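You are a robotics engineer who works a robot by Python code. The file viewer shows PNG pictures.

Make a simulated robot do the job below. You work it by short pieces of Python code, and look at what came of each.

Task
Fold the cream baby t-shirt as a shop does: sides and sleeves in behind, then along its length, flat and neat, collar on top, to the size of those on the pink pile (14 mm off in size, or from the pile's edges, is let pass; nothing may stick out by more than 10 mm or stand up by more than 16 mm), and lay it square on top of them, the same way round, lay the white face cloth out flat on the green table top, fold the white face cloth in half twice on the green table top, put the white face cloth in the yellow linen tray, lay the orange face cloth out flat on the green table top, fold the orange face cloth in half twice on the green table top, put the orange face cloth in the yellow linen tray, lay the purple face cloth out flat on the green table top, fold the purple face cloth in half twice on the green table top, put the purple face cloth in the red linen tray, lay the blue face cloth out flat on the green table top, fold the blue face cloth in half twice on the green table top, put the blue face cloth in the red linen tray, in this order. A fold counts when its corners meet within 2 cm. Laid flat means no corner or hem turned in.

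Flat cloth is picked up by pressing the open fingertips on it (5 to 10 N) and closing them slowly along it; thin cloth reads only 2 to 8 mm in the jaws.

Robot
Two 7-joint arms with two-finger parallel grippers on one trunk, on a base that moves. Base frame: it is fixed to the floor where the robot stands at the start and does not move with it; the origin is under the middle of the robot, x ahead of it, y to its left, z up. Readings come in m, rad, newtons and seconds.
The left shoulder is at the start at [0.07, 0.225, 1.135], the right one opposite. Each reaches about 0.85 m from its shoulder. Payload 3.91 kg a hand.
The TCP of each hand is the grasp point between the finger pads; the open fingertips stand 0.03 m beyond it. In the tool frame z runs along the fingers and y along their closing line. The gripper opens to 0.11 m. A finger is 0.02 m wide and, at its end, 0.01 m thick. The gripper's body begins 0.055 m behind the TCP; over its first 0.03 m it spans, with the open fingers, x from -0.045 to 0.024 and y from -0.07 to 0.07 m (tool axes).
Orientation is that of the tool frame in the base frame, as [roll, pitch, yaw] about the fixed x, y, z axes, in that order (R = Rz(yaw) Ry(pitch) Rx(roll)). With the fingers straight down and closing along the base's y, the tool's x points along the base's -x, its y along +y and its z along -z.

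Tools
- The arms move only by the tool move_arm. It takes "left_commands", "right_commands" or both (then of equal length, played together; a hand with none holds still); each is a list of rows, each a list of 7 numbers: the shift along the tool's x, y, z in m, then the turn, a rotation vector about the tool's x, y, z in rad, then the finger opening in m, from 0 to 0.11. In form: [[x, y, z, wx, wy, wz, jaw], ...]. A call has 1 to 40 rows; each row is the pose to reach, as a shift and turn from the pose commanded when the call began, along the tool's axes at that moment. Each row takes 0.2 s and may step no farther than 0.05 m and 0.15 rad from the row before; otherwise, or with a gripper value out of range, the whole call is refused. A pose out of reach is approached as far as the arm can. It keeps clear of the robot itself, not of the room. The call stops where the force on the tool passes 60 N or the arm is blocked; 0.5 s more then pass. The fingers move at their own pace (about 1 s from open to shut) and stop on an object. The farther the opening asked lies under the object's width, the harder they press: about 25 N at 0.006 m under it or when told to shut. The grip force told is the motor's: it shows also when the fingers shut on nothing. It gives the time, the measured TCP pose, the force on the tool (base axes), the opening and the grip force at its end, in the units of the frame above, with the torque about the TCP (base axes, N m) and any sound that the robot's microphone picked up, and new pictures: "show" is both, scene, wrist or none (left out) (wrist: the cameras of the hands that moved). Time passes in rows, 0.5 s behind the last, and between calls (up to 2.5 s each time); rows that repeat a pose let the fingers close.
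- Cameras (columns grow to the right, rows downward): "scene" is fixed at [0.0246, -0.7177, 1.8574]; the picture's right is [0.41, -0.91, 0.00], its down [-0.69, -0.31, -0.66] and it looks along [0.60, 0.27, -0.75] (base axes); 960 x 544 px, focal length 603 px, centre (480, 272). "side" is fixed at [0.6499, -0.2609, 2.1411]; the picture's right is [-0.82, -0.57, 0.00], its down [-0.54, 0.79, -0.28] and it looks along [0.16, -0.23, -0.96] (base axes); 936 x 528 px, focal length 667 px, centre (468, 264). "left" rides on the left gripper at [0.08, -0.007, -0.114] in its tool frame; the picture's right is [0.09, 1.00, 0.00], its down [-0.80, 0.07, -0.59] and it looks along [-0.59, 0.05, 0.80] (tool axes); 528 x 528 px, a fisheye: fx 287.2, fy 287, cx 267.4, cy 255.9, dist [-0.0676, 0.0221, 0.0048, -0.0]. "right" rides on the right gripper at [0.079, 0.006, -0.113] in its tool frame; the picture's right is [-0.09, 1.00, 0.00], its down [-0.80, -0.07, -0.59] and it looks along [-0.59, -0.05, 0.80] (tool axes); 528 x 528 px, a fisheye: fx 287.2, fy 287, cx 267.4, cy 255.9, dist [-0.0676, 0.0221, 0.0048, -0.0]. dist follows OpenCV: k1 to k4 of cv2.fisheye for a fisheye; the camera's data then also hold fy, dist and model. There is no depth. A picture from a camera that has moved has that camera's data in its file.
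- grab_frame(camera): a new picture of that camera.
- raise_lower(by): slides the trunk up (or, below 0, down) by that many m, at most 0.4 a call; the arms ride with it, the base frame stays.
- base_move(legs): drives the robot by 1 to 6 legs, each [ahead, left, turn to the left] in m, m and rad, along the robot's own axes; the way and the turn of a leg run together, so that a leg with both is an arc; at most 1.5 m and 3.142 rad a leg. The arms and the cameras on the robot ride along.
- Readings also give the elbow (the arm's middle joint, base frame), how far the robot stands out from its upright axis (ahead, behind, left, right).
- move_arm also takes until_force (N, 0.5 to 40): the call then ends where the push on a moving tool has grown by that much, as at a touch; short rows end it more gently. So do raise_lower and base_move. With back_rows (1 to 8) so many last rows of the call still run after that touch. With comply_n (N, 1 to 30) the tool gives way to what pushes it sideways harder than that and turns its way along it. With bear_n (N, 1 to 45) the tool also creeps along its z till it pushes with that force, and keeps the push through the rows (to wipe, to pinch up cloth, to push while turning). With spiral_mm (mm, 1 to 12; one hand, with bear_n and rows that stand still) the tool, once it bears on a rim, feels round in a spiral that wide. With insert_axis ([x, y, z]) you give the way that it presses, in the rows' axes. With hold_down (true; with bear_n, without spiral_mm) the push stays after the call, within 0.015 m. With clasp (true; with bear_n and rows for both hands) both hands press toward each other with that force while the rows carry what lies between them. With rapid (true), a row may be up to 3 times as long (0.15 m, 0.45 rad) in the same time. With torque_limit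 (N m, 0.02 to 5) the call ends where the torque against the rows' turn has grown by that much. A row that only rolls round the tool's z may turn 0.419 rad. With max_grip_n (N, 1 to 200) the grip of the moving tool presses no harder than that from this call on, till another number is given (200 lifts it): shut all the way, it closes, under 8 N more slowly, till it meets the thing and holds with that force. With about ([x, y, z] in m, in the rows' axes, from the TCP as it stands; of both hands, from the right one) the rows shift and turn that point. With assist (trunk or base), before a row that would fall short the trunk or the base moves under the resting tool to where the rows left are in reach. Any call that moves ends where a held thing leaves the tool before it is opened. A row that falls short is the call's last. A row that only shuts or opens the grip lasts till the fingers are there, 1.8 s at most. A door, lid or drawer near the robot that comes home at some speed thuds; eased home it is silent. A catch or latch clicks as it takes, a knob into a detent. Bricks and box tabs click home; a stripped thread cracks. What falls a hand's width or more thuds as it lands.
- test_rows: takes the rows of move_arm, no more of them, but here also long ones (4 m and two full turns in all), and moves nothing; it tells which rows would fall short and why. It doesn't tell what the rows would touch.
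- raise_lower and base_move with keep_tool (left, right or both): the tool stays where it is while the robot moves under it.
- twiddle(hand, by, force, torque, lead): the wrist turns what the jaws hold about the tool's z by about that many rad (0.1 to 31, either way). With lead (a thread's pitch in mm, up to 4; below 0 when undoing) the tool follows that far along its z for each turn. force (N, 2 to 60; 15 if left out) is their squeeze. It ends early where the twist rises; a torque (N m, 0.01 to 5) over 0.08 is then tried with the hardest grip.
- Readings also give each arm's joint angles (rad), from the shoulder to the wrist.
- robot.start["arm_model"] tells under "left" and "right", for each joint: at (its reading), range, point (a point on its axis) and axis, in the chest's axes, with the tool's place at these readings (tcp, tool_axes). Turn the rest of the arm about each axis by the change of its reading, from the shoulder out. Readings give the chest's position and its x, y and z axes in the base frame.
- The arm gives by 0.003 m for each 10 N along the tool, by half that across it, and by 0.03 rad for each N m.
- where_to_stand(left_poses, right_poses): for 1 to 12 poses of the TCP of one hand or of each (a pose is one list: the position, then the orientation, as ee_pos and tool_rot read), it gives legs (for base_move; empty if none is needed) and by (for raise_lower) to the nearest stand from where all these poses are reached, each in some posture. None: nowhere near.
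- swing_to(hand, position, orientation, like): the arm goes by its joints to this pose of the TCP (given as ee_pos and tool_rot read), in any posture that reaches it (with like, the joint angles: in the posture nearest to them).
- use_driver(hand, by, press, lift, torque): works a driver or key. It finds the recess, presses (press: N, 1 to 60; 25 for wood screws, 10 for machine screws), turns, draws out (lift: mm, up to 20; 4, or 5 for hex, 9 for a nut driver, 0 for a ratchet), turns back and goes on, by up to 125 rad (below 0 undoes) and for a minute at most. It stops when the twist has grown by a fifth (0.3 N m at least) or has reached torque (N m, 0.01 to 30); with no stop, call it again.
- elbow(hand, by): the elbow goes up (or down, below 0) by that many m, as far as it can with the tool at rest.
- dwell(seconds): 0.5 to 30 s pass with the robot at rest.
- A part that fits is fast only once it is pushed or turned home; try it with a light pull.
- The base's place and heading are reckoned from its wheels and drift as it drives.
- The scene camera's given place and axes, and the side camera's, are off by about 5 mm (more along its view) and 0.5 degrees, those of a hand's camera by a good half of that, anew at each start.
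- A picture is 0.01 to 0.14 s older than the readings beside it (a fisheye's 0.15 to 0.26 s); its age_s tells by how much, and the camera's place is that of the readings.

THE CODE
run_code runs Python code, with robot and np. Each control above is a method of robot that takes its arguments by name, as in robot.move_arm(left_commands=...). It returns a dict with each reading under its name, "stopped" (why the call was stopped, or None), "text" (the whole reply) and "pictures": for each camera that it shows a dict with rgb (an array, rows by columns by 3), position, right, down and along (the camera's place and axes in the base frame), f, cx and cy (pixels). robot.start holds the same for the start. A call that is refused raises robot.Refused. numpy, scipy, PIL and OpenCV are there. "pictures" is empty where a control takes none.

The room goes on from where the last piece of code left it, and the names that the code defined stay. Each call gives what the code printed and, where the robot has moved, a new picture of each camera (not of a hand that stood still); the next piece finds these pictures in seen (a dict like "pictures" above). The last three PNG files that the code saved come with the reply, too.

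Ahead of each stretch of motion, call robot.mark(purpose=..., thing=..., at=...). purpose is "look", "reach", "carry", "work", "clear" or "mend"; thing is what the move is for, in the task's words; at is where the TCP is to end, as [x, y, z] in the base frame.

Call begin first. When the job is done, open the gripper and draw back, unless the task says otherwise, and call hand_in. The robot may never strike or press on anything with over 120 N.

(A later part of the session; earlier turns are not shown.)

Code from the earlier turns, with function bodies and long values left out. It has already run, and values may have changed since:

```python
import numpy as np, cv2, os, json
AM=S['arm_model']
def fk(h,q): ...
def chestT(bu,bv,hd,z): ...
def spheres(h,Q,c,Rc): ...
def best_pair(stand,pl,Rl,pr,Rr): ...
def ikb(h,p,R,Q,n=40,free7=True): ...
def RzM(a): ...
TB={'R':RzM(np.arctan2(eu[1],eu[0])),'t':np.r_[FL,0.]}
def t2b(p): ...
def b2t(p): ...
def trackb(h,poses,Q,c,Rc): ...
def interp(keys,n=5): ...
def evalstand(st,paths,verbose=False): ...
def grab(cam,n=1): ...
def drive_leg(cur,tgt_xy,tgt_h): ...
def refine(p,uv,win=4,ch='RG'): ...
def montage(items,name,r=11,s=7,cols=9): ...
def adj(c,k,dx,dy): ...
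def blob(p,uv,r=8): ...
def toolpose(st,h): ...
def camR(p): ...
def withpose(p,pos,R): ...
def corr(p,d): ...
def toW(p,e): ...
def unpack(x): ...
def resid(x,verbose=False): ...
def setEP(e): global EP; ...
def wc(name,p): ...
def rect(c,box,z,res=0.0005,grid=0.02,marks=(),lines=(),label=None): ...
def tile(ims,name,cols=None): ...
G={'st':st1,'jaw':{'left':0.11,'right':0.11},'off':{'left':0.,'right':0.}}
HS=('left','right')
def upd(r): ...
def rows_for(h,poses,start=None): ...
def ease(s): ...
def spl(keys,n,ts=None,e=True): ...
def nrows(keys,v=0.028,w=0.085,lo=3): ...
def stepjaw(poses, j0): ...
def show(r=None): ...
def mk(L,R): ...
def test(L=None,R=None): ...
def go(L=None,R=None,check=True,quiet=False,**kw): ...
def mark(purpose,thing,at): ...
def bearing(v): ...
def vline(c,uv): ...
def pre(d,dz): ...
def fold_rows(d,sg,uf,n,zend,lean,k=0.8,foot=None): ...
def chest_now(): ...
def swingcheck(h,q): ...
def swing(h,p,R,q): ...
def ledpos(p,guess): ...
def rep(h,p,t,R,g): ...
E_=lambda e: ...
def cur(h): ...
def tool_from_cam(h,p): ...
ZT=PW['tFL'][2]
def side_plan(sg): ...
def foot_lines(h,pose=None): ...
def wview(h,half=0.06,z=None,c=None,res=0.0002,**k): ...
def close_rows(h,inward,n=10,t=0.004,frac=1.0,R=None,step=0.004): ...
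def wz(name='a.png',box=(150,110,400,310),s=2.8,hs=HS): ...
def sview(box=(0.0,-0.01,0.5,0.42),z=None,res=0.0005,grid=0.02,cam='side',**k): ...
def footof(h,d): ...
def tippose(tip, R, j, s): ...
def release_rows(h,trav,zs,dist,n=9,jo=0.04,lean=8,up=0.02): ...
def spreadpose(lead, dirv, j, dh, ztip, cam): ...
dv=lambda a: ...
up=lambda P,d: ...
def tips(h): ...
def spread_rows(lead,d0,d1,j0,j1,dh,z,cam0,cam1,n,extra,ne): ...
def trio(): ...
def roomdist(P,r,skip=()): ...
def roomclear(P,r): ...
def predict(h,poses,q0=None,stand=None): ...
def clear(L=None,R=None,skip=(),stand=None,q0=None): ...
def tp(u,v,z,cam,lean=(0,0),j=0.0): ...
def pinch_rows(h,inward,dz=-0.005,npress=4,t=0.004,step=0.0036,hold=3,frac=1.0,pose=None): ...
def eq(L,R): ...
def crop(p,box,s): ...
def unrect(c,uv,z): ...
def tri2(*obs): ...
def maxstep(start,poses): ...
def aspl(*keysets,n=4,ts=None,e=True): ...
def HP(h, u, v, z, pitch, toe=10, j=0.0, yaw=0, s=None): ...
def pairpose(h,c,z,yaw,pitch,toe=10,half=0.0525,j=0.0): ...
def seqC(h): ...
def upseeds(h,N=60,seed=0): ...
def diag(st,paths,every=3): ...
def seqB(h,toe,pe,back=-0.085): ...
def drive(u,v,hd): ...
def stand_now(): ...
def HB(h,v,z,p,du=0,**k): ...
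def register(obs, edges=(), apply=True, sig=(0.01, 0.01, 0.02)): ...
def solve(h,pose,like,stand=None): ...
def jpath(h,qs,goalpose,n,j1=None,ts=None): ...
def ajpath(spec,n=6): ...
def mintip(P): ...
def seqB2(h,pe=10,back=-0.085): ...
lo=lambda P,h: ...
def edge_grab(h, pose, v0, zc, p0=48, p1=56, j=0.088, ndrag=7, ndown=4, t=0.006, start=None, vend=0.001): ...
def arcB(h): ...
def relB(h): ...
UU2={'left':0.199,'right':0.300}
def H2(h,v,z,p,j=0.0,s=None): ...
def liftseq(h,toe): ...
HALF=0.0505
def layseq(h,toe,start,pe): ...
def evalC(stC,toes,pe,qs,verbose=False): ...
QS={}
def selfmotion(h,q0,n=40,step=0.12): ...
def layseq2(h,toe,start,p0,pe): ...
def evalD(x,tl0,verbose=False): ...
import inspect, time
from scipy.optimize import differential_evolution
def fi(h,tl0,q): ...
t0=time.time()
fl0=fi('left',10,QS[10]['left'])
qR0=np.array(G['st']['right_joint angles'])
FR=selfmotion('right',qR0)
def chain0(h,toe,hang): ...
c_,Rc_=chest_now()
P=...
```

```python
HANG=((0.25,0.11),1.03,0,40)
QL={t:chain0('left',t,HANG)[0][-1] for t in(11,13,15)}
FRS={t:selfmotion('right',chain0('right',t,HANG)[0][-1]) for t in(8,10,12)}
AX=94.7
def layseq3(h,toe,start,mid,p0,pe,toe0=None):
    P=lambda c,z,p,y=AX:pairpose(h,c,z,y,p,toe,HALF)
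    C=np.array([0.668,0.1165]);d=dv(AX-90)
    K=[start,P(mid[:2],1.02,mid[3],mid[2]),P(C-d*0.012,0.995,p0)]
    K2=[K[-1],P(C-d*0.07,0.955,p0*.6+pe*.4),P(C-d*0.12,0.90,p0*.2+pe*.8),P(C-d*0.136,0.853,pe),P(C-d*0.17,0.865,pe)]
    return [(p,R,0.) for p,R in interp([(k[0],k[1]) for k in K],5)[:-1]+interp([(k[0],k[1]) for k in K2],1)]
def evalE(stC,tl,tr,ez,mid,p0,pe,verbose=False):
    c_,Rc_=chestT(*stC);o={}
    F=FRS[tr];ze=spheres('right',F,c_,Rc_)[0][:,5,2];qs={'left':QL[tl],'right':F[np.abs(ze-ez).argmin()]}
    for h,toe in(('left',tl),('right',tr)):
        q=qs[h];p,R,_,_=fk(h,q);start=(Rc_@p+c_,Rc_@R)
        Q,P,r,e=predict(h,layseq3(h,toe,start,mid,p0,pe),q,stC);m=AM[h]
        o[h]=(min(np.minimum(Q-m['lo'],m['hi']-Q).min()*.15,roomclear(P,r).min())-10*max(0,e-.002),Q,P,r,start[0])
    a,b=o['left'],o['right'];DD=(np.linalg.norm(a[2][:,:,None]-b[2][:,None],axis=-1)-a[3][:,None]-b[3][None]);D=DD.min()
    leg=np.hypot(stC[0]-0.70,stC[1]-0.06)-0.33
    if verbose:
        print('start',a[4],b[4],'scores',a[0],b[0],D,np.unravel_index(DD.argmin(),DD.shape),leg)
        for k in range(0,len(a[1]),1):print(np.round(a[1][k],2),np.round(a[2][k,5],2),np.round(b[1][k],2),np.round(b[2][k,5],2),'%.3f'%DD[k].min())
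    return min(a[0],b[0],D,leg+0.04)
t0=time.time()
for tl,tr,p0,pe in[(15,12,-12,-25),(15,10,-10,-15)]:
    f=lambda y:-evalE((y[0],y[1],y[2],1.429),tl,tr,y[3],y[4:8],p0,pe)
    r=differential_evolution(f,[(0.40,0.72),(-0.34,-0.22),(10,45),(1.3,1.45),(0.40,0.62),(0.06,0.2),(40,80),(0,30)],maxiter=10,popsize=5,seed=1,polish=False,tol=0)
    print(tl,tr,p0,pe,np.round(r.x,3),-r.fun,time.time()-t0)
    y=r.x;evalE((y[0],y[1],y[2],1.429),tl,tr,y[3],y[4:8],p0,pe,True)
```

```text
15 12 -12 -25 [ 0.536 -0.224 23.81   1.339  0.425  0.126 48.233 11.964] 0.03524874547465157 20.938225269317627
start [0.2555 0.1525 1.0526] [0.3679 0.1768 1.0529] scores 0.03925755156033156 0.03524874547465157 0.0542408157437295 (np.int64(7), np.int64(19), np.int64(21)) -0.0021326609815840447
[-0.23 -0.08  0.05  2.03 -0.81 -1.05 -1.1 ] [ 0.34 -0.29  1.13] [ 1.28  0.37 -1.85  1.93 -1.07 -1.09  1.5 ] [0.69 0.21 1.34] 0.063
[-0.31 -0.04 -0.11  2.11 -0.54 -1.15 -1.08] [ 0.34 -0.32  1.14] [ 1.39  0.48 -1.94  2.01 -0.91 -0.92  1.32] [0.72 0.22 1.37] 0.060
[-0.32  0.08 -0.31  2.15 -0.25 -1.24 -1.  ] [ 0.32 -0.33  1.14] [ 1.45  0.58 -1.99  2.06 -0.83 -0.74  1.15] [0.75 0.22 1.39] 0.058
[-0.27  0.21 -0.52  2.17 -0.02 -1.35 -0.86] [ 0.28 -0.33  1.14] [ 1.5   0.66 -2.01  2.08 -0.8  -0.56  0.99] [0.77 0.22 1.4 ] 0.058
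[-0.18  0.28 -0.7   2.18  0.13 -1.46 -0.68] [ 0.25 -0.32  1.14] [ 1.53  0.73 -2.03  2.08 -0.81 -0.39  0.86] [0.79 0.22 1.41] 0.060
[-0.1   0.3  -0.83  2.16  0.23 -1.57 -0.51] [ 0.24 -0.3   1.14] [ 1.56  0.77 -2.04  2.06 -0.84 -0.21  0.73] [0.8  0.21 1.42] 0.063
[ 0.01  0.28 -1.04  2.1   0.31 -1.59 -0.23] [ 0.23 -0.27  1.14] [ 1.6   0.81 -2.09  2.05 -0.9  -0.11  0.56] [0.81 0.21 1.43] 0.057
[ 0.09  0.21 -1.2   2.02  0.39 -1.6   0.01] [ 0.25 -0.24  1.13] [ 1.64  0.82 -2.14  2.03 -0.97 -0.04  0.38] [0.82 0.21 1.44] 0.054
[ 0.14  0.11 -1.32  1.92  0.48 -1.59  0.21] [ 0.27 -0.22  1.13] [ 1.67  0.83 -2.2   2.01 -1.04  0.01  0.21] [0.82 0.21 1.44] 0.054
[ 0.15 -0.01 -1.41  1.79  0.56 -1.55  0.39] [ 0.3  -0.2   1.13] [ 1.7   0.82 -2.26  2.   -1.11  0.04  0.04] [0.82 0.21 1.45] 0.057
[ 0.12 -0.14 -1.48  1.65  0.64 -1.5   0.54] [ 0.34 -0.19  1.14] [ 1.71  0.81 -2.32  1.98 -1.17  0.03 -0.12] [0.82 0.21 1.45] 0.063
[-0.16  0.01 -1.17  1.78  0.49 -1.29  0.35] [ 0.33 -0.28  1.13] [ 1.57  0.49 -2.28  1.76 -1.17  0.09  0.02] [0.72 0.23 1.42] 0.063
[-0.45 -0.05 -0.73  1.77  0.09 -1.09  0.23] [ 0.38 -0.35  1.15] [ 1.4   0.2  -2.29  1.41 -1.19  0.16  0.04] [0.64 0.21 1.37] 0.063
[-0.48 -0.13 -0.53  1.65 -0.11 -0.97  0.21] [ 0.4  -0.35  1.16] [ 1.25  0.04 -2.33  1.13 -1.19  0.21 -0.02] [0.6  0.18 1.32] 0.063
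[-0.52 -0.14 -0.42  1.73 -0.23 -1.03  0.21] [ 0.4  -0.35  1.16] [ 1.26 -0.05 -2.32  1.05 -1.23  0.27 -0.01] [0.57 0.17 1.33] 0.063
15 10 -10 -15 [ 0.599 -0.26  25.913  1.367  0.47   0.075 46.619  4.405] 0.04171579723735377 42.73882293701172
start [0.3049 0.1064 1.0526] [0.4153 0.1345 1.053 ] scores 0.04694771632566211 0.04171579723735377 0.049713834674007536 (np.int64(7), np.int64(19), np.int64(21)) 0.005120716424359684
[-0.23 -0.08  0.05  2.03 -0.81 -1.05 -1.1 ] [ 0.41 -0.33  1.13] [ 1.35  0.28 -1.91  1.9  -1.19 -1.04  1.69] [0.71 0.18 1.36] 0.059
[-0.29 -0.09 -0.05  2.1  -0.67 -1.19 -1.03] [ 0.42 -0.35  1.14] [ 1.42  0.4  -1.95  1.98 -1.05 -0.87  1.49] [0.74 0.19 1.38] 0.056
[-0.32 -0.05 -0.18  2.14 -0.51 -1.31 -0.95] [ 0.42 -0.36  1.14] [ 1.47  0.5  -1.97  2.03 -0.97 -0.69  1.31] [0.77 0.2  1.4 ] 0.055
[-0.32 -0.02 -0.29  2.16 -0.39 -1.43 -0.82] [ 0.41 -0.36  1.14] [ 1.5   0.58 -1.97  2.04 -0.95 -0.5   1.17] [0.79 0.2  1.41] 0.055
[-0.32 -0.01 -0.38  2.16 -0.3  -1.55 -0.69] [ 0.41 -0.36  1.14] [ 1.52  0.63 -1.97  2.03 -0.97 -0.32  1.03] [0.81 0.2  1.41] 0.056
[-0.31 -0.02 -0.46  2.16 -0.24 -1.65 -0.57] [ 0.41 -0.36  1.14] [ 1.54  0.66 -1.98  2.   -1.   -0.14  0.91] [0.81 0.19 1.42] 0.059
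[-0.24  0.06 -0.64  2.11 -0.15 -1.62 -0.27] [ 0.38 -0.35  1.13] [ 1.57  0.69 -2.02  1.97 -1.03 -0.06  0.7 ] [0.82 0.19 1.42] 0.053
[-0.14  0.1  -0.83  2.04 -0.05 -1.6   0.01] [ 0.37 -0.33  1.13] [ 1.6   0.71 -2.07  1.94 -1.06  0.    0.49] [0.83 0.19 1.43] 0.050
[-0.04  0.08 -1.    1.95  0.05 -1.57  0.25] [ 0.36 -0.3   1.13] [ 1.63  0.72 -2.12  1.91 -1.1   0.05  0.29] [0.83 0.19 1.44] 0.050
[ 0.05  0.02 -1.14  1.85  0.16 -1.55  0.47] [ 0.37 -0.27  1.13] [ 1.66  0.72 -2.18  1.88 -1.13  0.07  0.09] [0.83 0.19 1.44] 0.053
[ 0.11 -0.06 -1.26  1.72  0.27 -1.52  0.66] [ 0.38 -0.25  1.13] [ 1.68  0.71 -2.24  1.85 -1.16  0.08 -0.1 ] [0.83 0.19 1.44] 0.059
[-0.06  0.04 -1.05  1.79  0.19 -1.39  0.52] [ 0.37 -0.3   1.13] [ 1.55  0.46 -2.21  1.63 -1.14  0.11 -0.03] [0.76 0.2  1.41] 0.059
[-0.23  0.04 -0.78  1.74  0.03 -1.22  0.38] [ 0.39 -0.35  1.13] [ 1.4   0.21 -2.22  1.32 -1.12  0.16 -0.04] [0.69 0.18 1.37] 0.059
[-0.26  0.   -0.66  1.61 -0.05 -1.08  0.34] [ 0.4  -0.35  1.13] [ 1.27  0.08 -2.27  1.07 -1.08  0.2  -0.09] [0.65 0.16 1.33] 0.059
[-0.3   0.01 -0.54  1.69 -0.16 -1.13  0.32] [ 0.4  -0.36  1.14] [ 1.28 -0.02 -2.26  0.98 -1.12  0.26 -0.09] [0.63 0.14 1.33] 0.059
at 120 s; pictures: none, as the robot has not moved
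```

```python
tile([wview(h,half=0.1,z=ZT+0.008,c=(0.247,0.09),res=0.00025) for h in HS],'a.png')
TOE={'left':14,'right':11}
ZG={'left':0.8085,'right':0.8095}
EG={h:edge_grab(h,lambda v,z,p,j,h=h:H2(h,v,z,p,j,'up'),0.085,ZG[h],p0=30,p1=54,j=0.108,ndrag=9,ndown=5,t=0.010) for h in HS}
print(test(EG['left'],EG['right']));clear(EG['left'],EG['right']);print([maxstep(cur(h),EG[h]) for h in HS])
for h in HS:
    print(h);
    for p,R,j in EG[h][:16]:print(np.round(p+R@np.array([0,(-1 if h=='left' else 1)*j/2,0.03]),3),end=' ')
```

```text
every row is in reach
  left {'handle': '0.037@4/13'} err 0.000 end q [-0.54  0.05 -0.04  1.47 -0.37 -0.01 -1.63] elb [ 0.16 -0.45  1.16]
  right {} err 0.000 end q [ 0.12  0.12 -1.68  1.07  1.14 -0.6  -0.64] elb [ 0.6  -0.19  1.13]
  arms 0.050
[0.4966133791682865, 0.496613379168287]
left
[ 0.199 -0.003  0.825] [ 0.199 -0.004  0.806] [ 0.199 -0.006  0.784] [ 0.199 -0.008  0.765] [ 0.199 -0.009  0.754] [ 0.199 -0.011  0.753] [ 0.199 -0.016  0.75 ] [ 0.199 -0.024  0.745] [ 0.199 -0.033  0.739] [ 0.199 -0.042  0.733] [ 0.199 -0.05   0.729] [ 0.199 -0.056  0.725] [ 0.199 -0.061  0.722] [ 0.199 -0.062  0.721] [ 0.199 -0.059  0.727] [ 0.199 -0.052  0.739] right
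[ 0.3   -0.003  0.826] [ 0.3   -0.004  0.807] [ 0.3   -0.006  0.785] [ 0.3   -0.008  0.766] [ 0.3   -0.009  0.756] [ 0.3   -0.011  0.754] [ 0.3   -0.016  0.751] [ 0.3   -0.024  0.746] [ 0.3   -0.033  0.74 ] [ 0.3   -0.042  0.734] [ 0.3  -0.05  0.73] [ 0.3   -0.056  0.726] [ 0.3   -0.061  0.723] [ 0.3   -0.062  0.722] [ 0.3   -0.059  0.728] [ 0.3   -0.052  0.74 ]
at 120 s; pictures: scene, side, a.png
```

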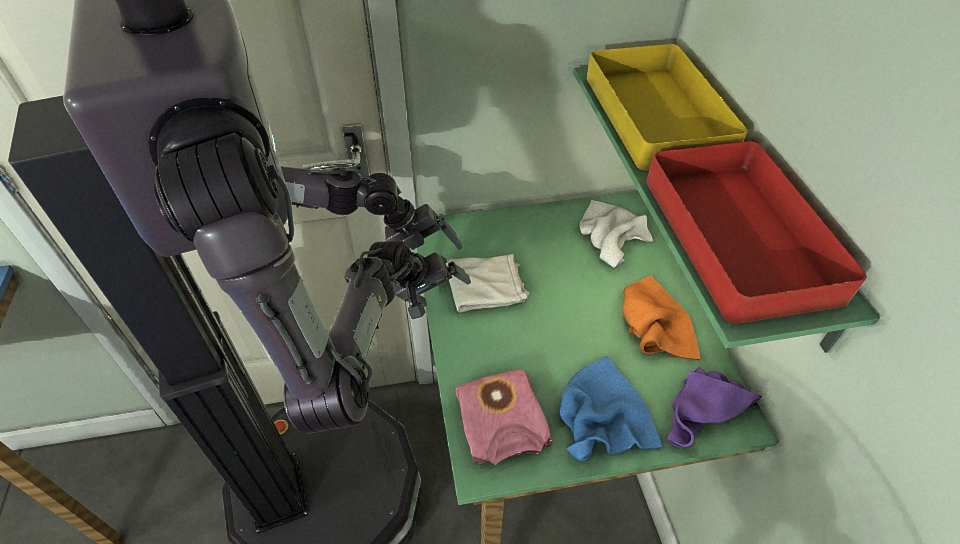

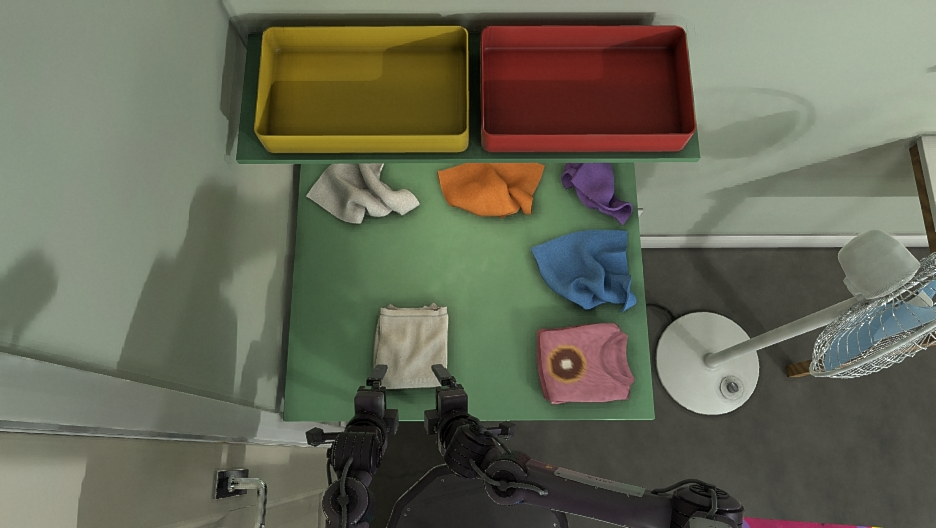

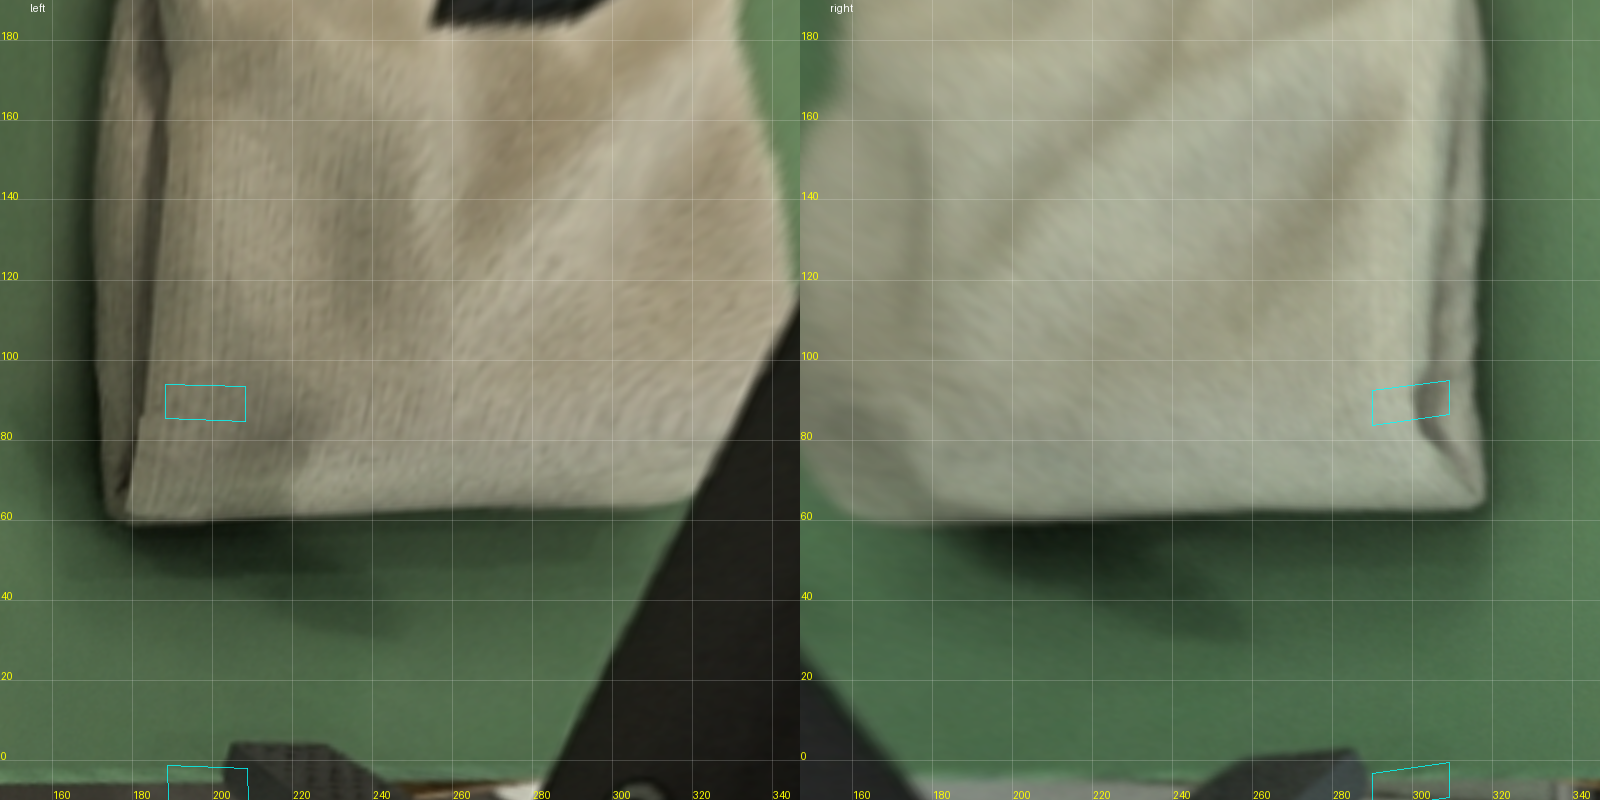

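```python
EG={h:edge_grab(h,lambda v,z,p,j,h=h:H2(h,v,z,p,j,'up'),0.084,ZG[h],p0=25,p1=54,j=0.11,ndrag=9,ndown=5,t=0.010) for h in HS}
for h in HS:
    EG[h][:5]=spl([cur(h),H2(h,0.083,0.86,25,0.11,'up'),EG[h][4]],5)
    print([tuple(np.round(p+R@np.array([0,(-1 if h=='left' else 1)*j/2,0.03]),3)[1:]) for p,R,j in EG[h][:7]])
clear(EG['left'],EG['right'])
mark('reach','cream baby t-shirt',EG['left'][4][0])
F0={h:np.array(G['st'][h+'_force']) for h in HS}
go(EG['left'][:5],EG['right'][:5]);print({h:np.round(TB['R'].T@(G['st'][h+'_force']-F0[h]),1) for h in HS})
wz()
```

```text
[(np.float64(-0.007), np.float64(0.833)), (np.float64(-0.015), np.float64(0.823)), (np.float64(-0.017), np.float64(0.806)), (np.float64(-0.016), np.float64(0.779)), (np.float64(-0.016), np.float64(0.762)), (np.float64(-0.018), np.float64(0.76)), (np.float64(-0.023), np.float64(0.756))]
[(np.float64(-0.008), np.float64(0.83)), (np.float64(-0.016), np.float64(0.817)), (np.float64(-0.017), np.float64(0.797)), (np.float64(-0.016), np.float64(0.776)), (np.float64(-0.016), np.float64(0.763)), (np.float64(-0.018), np.float64(0.761)), (np.float64(-0.023), np.float64(0.757))]
  left {'handle': '0.036@2/13'} err 0.000 end q [-0.54  0.01  0.01  1.47 -0.41 -0.03 -1.68] elb [ 0.17 -0.45  1.16]
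  right {} err 0.000 end q [ 0.13  0.12 -1.7   1.07  1.14 -0.61 -0.63] elb [ 0.6  -0.19  1.13]
  arms 0.052
  > left joints allow a turn about the tool's z of: [3.491, -0.349]
  > right joints allow a turn about the tool's z of: [1.745, -4.538]
L tcp [0.192  0.0214 0.813 ] cam 174 lean [-14.1 -24.3] jaw 0.1100 gf 0.0 F [-0.8 -0.5 -0.8] q [-0.29 -0.04 -0.01  1.45 -0.4  -0.75 -1.5 ] elb [ 0.18 -0.38  1.14]
R tcp [0.3063 0.0212 0.8133] cam 5 lean [ 10.9 -24.9] jaw 0.1100 gf 0.1 F [2.2 1.6 1.6] q [ 0.13  0.27 -1.19  1.36  0.28 -0.86 -0.43] elb [ 0.65 -0.17  1.14]
{'left': array([ 0.5, -0.3,  3.2]), 'right': array([ 1.3, -2.7,  2.7])}
at 121 s; pictures: scene, right, left, side, a.png
```

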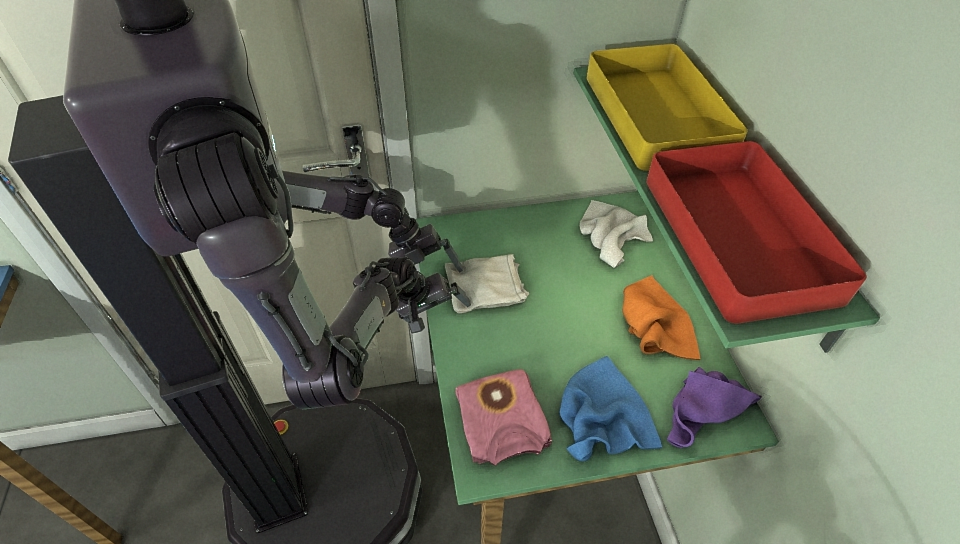

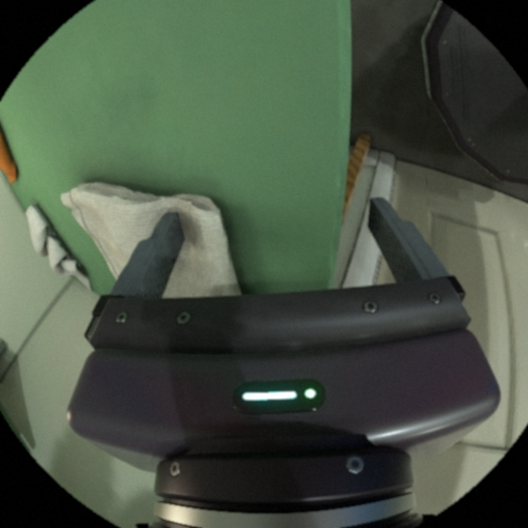

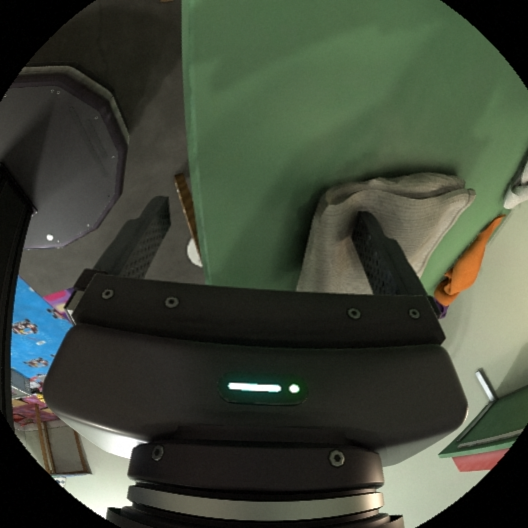

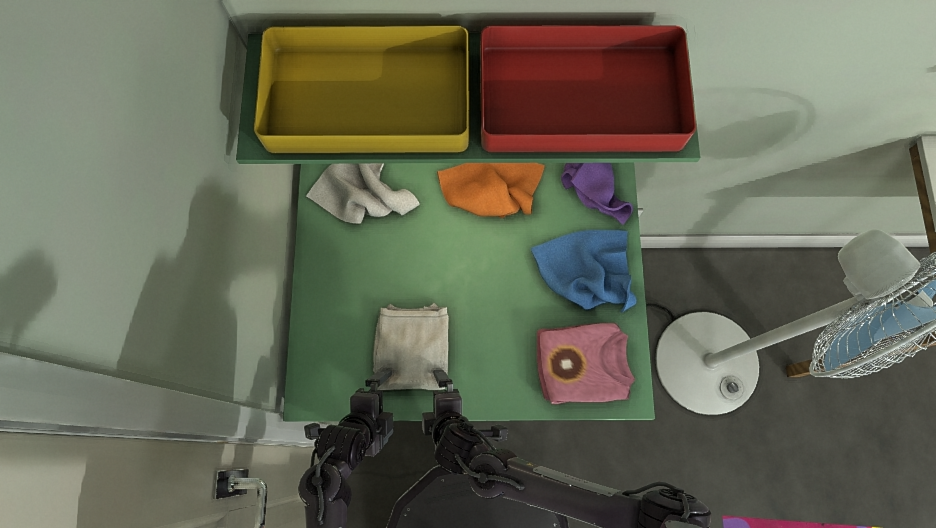

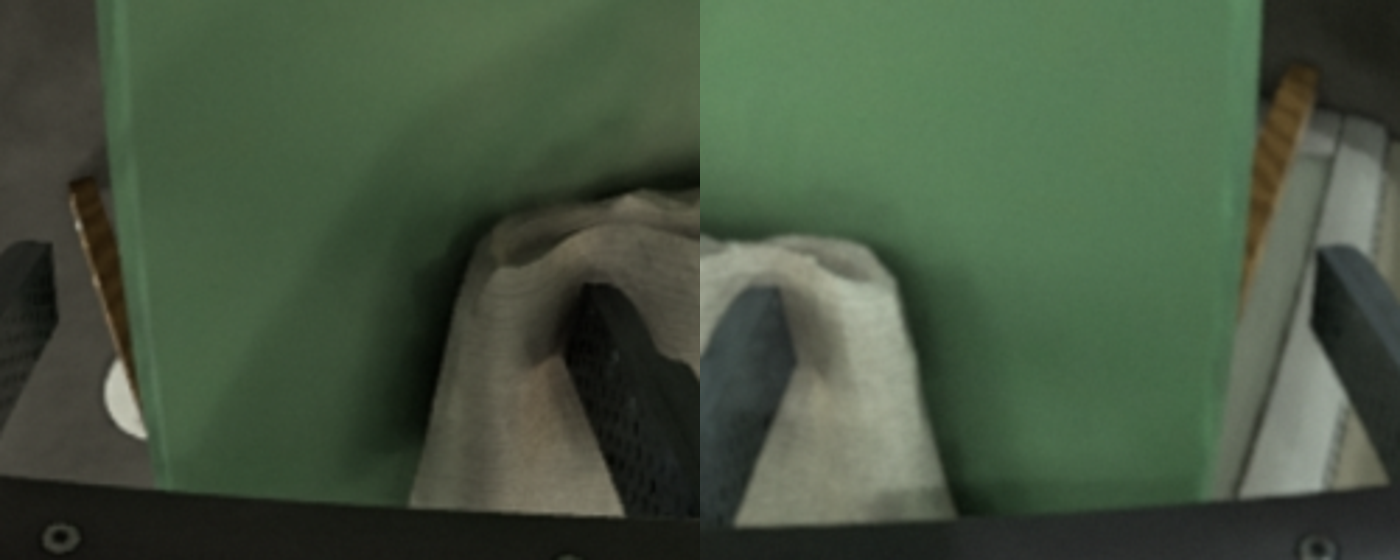

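```python
EG={h:edge_grab(h,lambda v,z,p,j,h=h:H2(h,v,z,p,j,'up'),0.084,ZG[h]-0.0005,p0=25,p1=54,j=0.11,ndrag=10,ndown=1,t=0.010,vend=0.0)[1:] for h in HS}
mark('reach','cream baby t-shirt',EG['left'][-1][0])
go(EG['left'],EG['right'])
wz()
```

```text
> left joints allow a turn about the tool's z of: [2.793, -0.698]
  > right joints allow a turn about the tool's z of: [3.491, -3.491]
L tcp [ 0.1912 -0.0291  0.8239] cam 169 lean [-14.1 -51.3] jaw 0.0086 gf 11.3 F [-0.9 -1.3 -1.8] q [-0.54  0.01  0.01  1.47 -0.42 -0.03 -1.67] elb [ 0.18 -0.45  1.16]
R tcp [ 0.305  -0.0293  0.8254] cam 9 lean [ 10.5 -52.6] jaw 0.0080 gf 13.3 F [0.7 3.  0.9] q [ 0.11  0.11 -1.67  1.06  1.15 -0.6  -0.66] elb [ 0.6  -0.19  1.13]
at 131 s; pictures: scene, right, left, side, a.png
```

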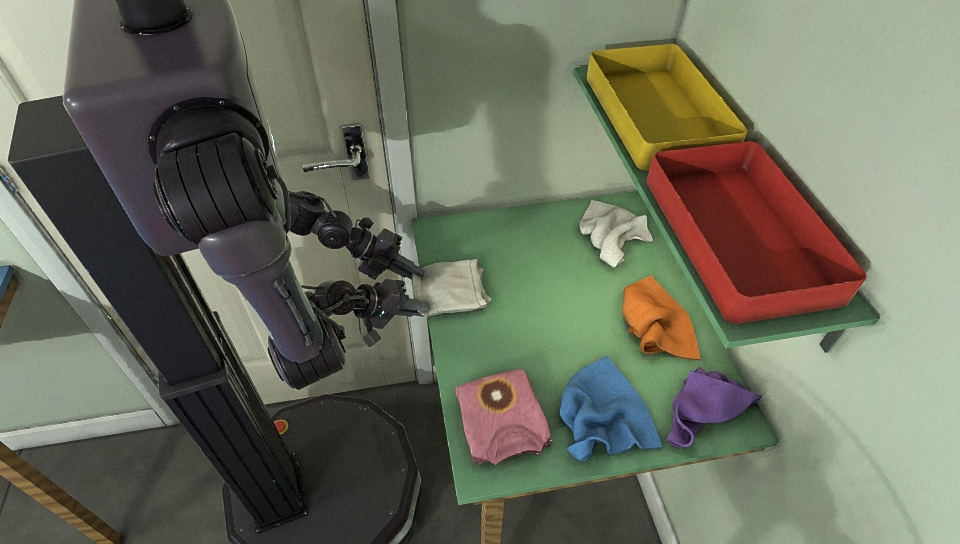

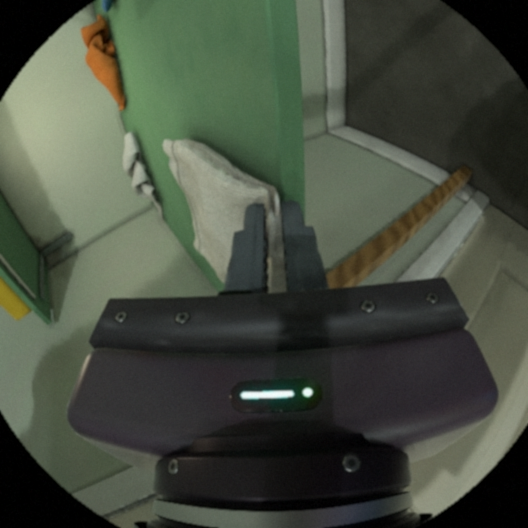

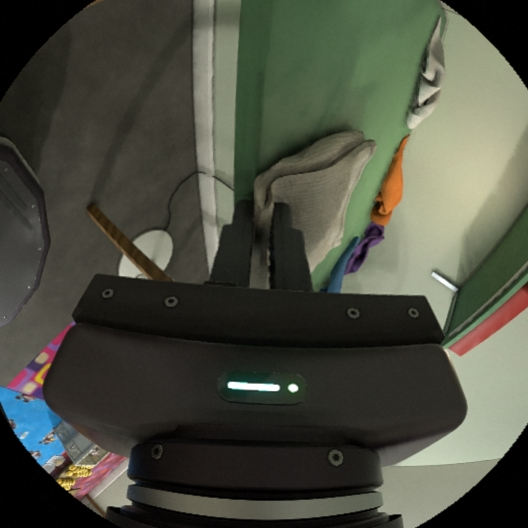

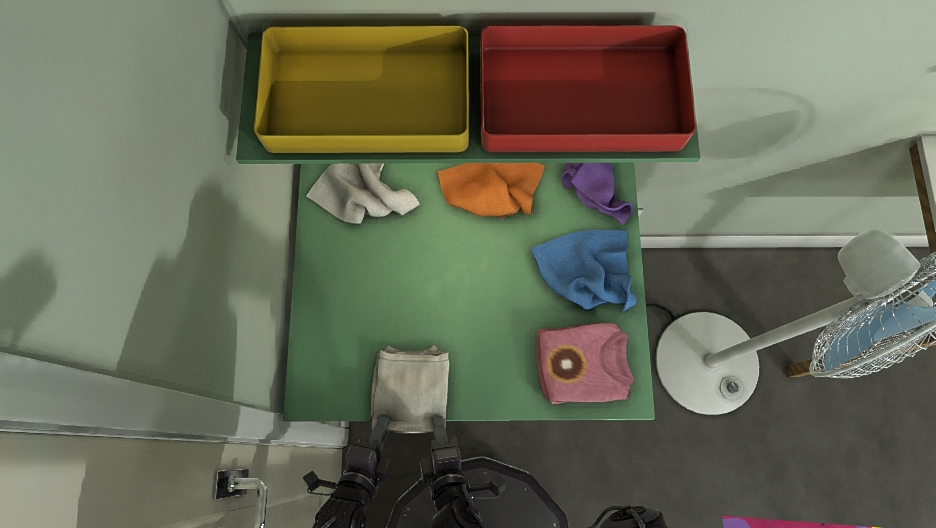

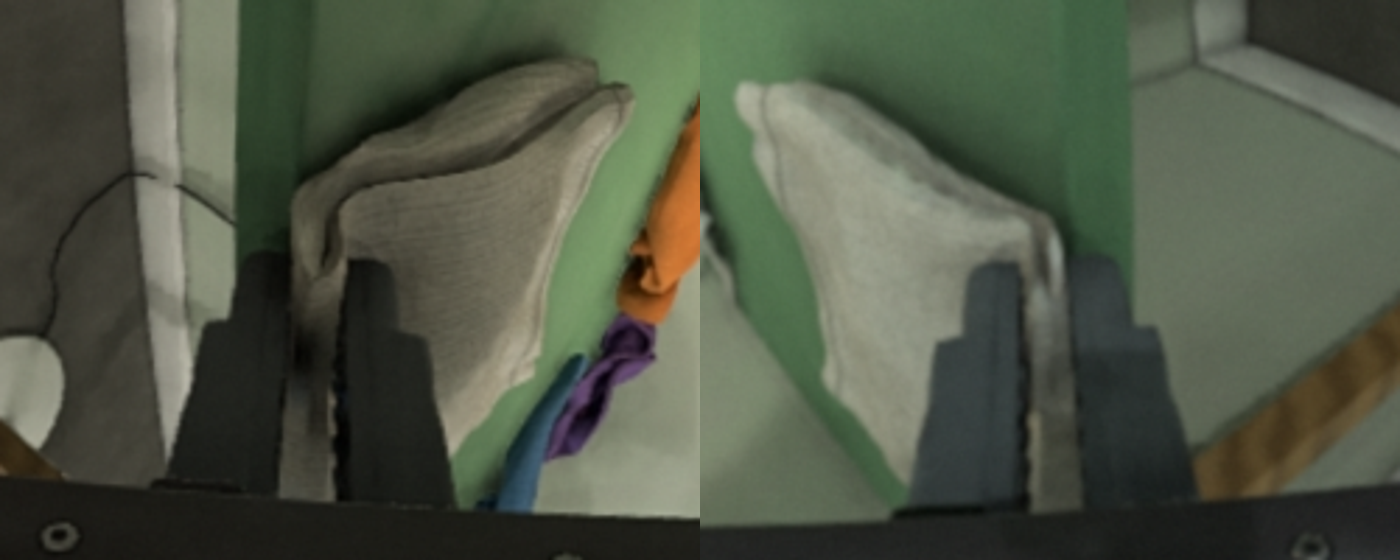

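```python
v1=sview(box=(0.13,-0.06,0.37,0.18),z=ZT+0.012,res=0.0003,marks=[tips(h)[1:3].mean(0) for h in HS])
print({h:np.round(tips(h),4) for h in HS})
ks={h:[cur(h),H2(h,0.012,0.86,50),H2(h,0.055,0.935,45),H2(h,0.098,0.985,41),H2(h,0.11,1.03,40)] for h in HS}
L,R=aspl(ks['left'],ks['right'],n=12)
clear(L,R)
mark('carry','cream baby t-shirt',L[-1][0])
go(L,R)
tile([v1,crop(grab('scene',2),(380,130,580,330),4)],'a.png')
wz('b.png',box=(100,60,430,330),s=2.4)
```

```text
{'left': array([[ 0.1986, -0.0133,  0.7963],
       [ 0.1986, -0.0082,  0.8032],
       [ 0.1985, -0.0031,  0.8101],
       [ 0.1985,  0.0019,  0.8169]]), 'right': array([[ 0.2995,  0.0019,  0.8181],
       [ 0.2995, -0.0031,  0.8113],
       [ 0.2995, -0.0078,  0.8048],
       [ 0.2996, -0.0128,  0.7979]])}
  left {'handle': '0.033@4/22'} err 0.000 end q [-0.25 -0.13  0.05  2.04 -0.73 -1.08 -1.21] elb [ 0.2  -0.36  1.14]
  right {} err 0.000 end q [ 0.37  0.41 -1.31  1.94  0.89 -1.29 -0.98] elb [ 0.67 -0.1   1.17]
  arms 0.059
  > left joints allow a turn about the tool's z of: [2.967, 0.0]
  > right joints allow a turn about the tool's z of: [2.269, -5.236]
L tcp [0.194  0.0914 1.0517] cam 171 lean [-13.6 -38.9] jaw 0.0082 gf 10.5 F [-1.9 -0.3 -4.3] q [-0.28 -0.13  0.04  2.06 -0.7  -1.07 -1.24] elb [ 0.2  -0.37  1.14]
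R tcp [0.3069 0.093  1.0507] cam 7 lean [ 11.2 -38.8] jaw 0.0076 gf 12.3 F [-0.2  2.5 -3. ] q [ 0.38  0.42 -1.33  1.95  0.89 -1.3  -0.96] elb [ 0.67 -0.1   1.17]
at 135 s; pictures: scene, right, left, side, a.png, b.png
```

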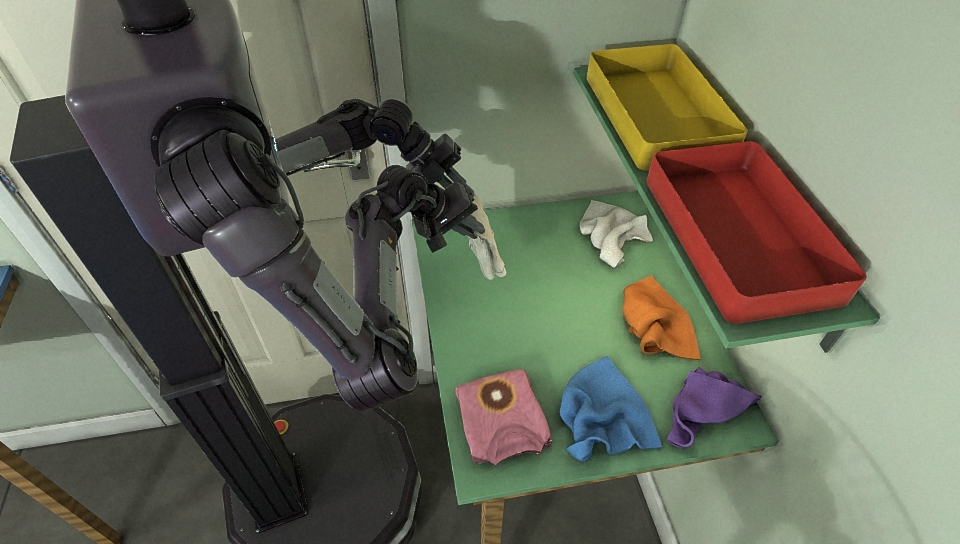

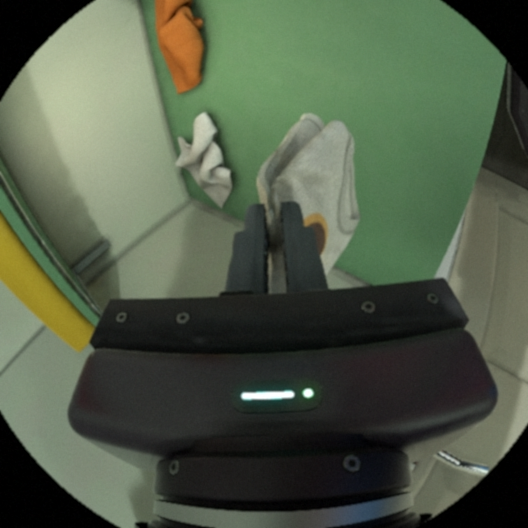

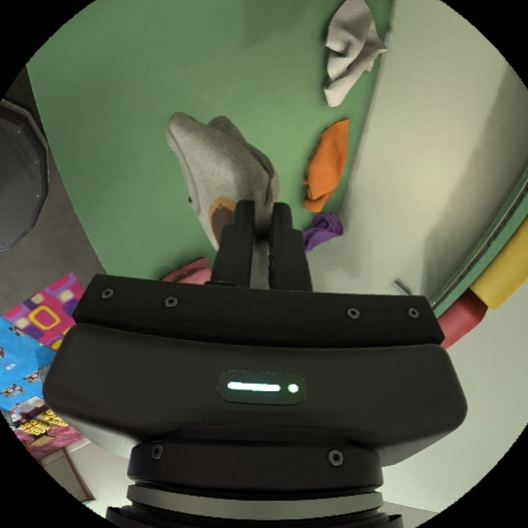

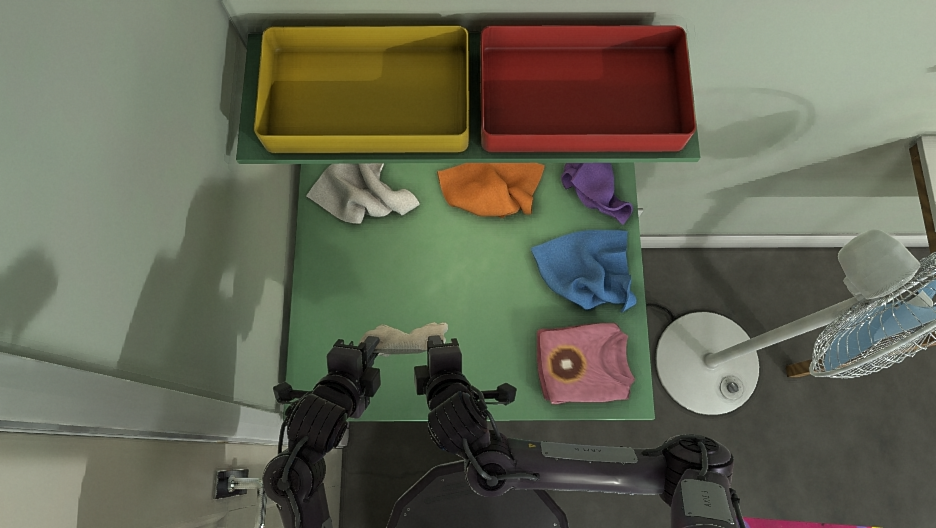

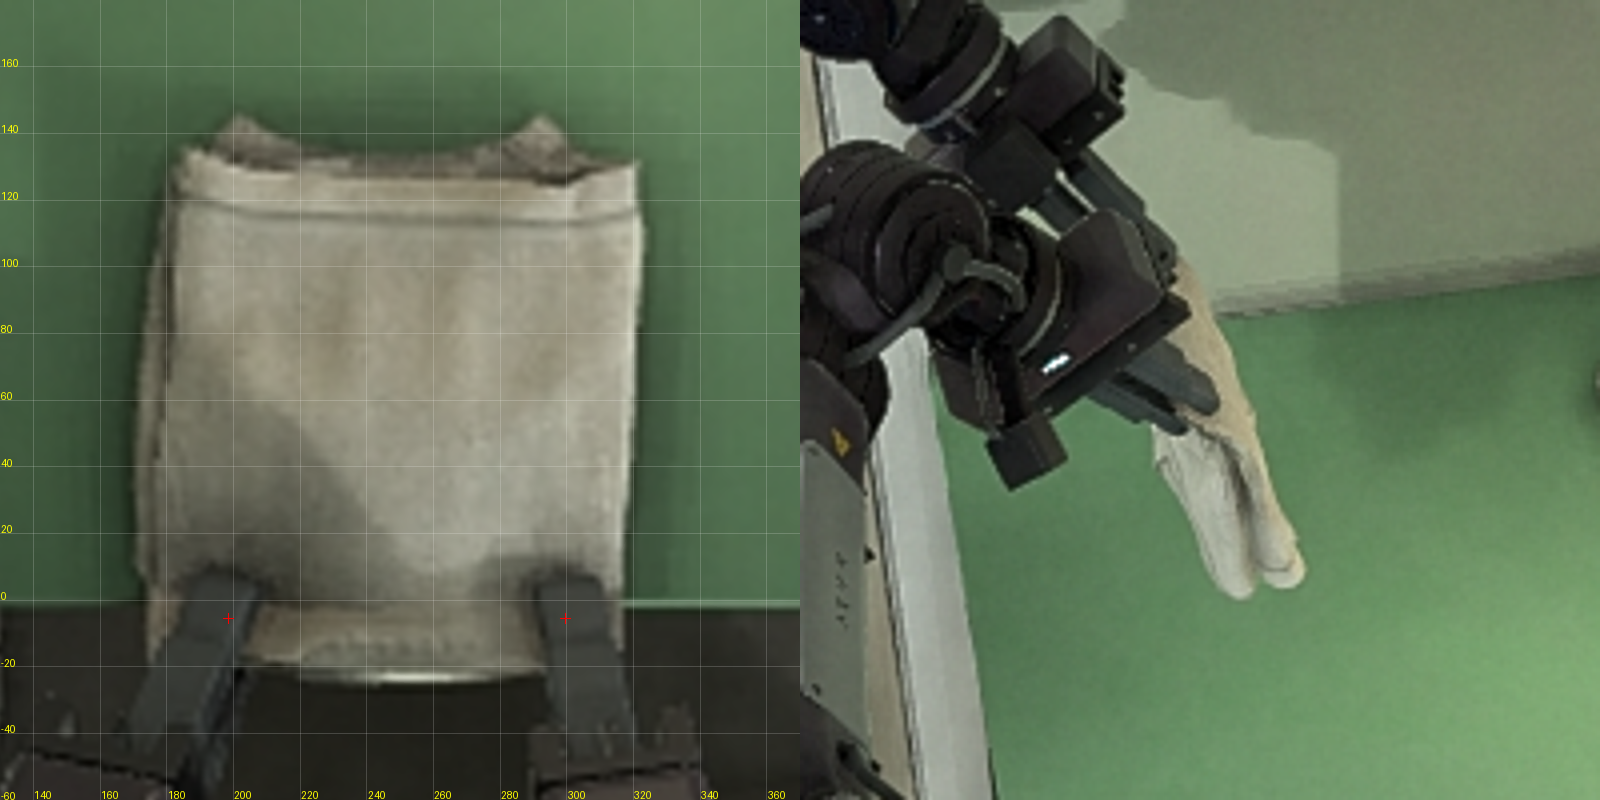

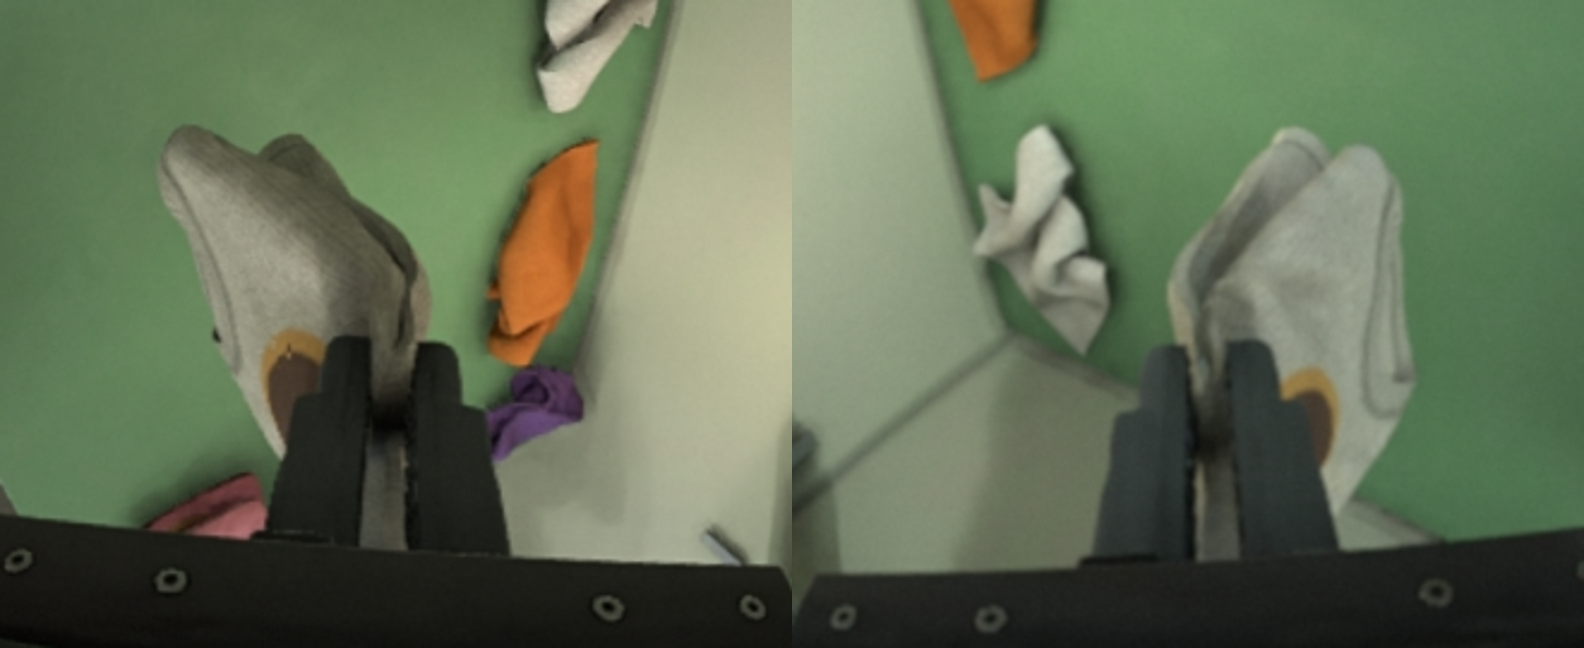

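```python
QL[14]=np.array(G['st']['left_joint angles']);FRS[11]=selfmotion('right',np.array(G['st']['right_joint angles']))
for st in[(0.56,-0.24,25),(0.58,-0.25,26),(0.54,-0.235,24),(0.55,-0.25,24),(0.52,-0.235,23)]:
    print(st,[[round(evalE(st+(1.429,),14,11,ez,(0.44,0.11,48,10),p0,pe),3) for ez in(1.33,1.36,1.39)] for p0,pe in[(-12,-18),(-15,-25),(-20,-30)]])
print(G['st']['text'])
```

```text
(0.56, -0.24, 25) [[np.float64(0.03), np.float64(0.036), np.float64(0.019)], [np.float64(0.016), np.float64(0.016), np.float64(0.016)], [np.float64(0.007), np.float64(0.007), np.float64(0.007)]]
(0.58, -0.25, 26) [[np.float64(0.03), np.float64(0.033), np.float64(0.02)], [np.float64(0.011), np.float64(0.011), np.float64(0.011)], [np.float64(0.005), np.float64(0.005), np.float64(0.005)]]
(0.54, -0.235, 24) [[np.float64(0.03), np.float64(0.033), np.float64(0.018)], [np.float64(0.021), np.float64(0.021), np.float64(0.018)], [np.float64(0.009), np.float64(0.009), np.float64(0.009)]]
(0.55, -0.25, 24) [[np.float64(0.031), np.float64(0.032), np.float64(0.018)], [np.float64(0.015), np.float64(0.015), np.float64(0.015)], [np.float64(0.007), np.float64(0.007), np.float64(0.007)]]
(0.52, -0.235, 23) [[np.float64(0.025), np.float64(0.025), np.float64(0.017)], [np.float64(0.023), np.float64(0.023), np.float64(0.017)], [np.float64(0.011), np.float64(0.011), np.float64(0.011)]]
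t: 134.4
left_ee_pos: [0.8805, -0.3028, 1.0517]
left_tool_rot: [2.424, 0.178, 0.445]
left_force: [1.4, 1.3, -4.3]
left_wrist_torque: [-0.32, -0.07, -0.07]
left_opening: 0.0082
left_grip_force: 10.5
left_joint angles: [-0.278, -0.131, 0.04, 2.065, -0.7, -1.07, -1.237]
left_elbow: [0.613, 0.072, 1.137]
right_ee_pos: [0.7885, -0.3683, 1.0507]
right_tool_rot: [-2.44, 0.152, -2.414]
right_force: [1.6, -1.9, -3.0]
right_wrist_torque: [0.05, 0.01, -0.09]
right_opening: 0.0076
right_grip_force: 12.3
right_joint angles: [0.382, 0.424, -1.326, 1.948, 0.888, -1.3, -0.955]
right_elbow: [0.378, -0.42, 1.169]
left joints allow a turn about the tool's z of: [2.967, 0.0]
right joints allow a turn about the tool's z of: [2.269, -5.236]
trunk travel left (down, up): [-0.924, 0.016]
robot x, y, heading: [0.4799, -0.0567, -0.767]
stands out: [0.49, 0.26, 0.29, 0.4]
chest position: [0.4806, -0.0601, 1.4286]
chest axes: [[0.7205, -0.6934, -0.0025], [0.6934, 0.7205, 0.0], [0.0018, -0.0018, 1.0]]
at 135 s; pictures: none, as the robot has not moved
```

```python
mark('carry','cream baby t-shirt',cur('right')[0])
r=robot.elbow(hand='right',by=0.18);upd(r);show(r)
for h in HS:print(h,np.round(tips(h)[1:3].mean(0),4))
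```

```text
> right hand out of reach, approached as far as the arm can: row 1
L tcp [0.194  0.0911 1.0517] cam 171 lean [-13.6 -38.9] jaw 0.0082 gf 10.2 F [-2.2  0.5 -3.3] q [-0.28 -0.13  0.04  2.06 -0.7  -1.06 -1.24] elb [ 0.2  -0.37  1.14]
R tcp [0.3066 0.0925 1.0512] cam 7 lean [ 11.2 -38.8] jaw 0.0076 gf 11.8 F [ 0.4  1.6 -1.8] q [ 0.97  0.47 -1.55  1.93 -1.02 -1.26  1.16] elb [0.66 0.02 1.27]
left [0.2011 0.1099 1.0295]
right [0.3007 0.1113 1.0285]
at 138 s; pictures: scene, side
```

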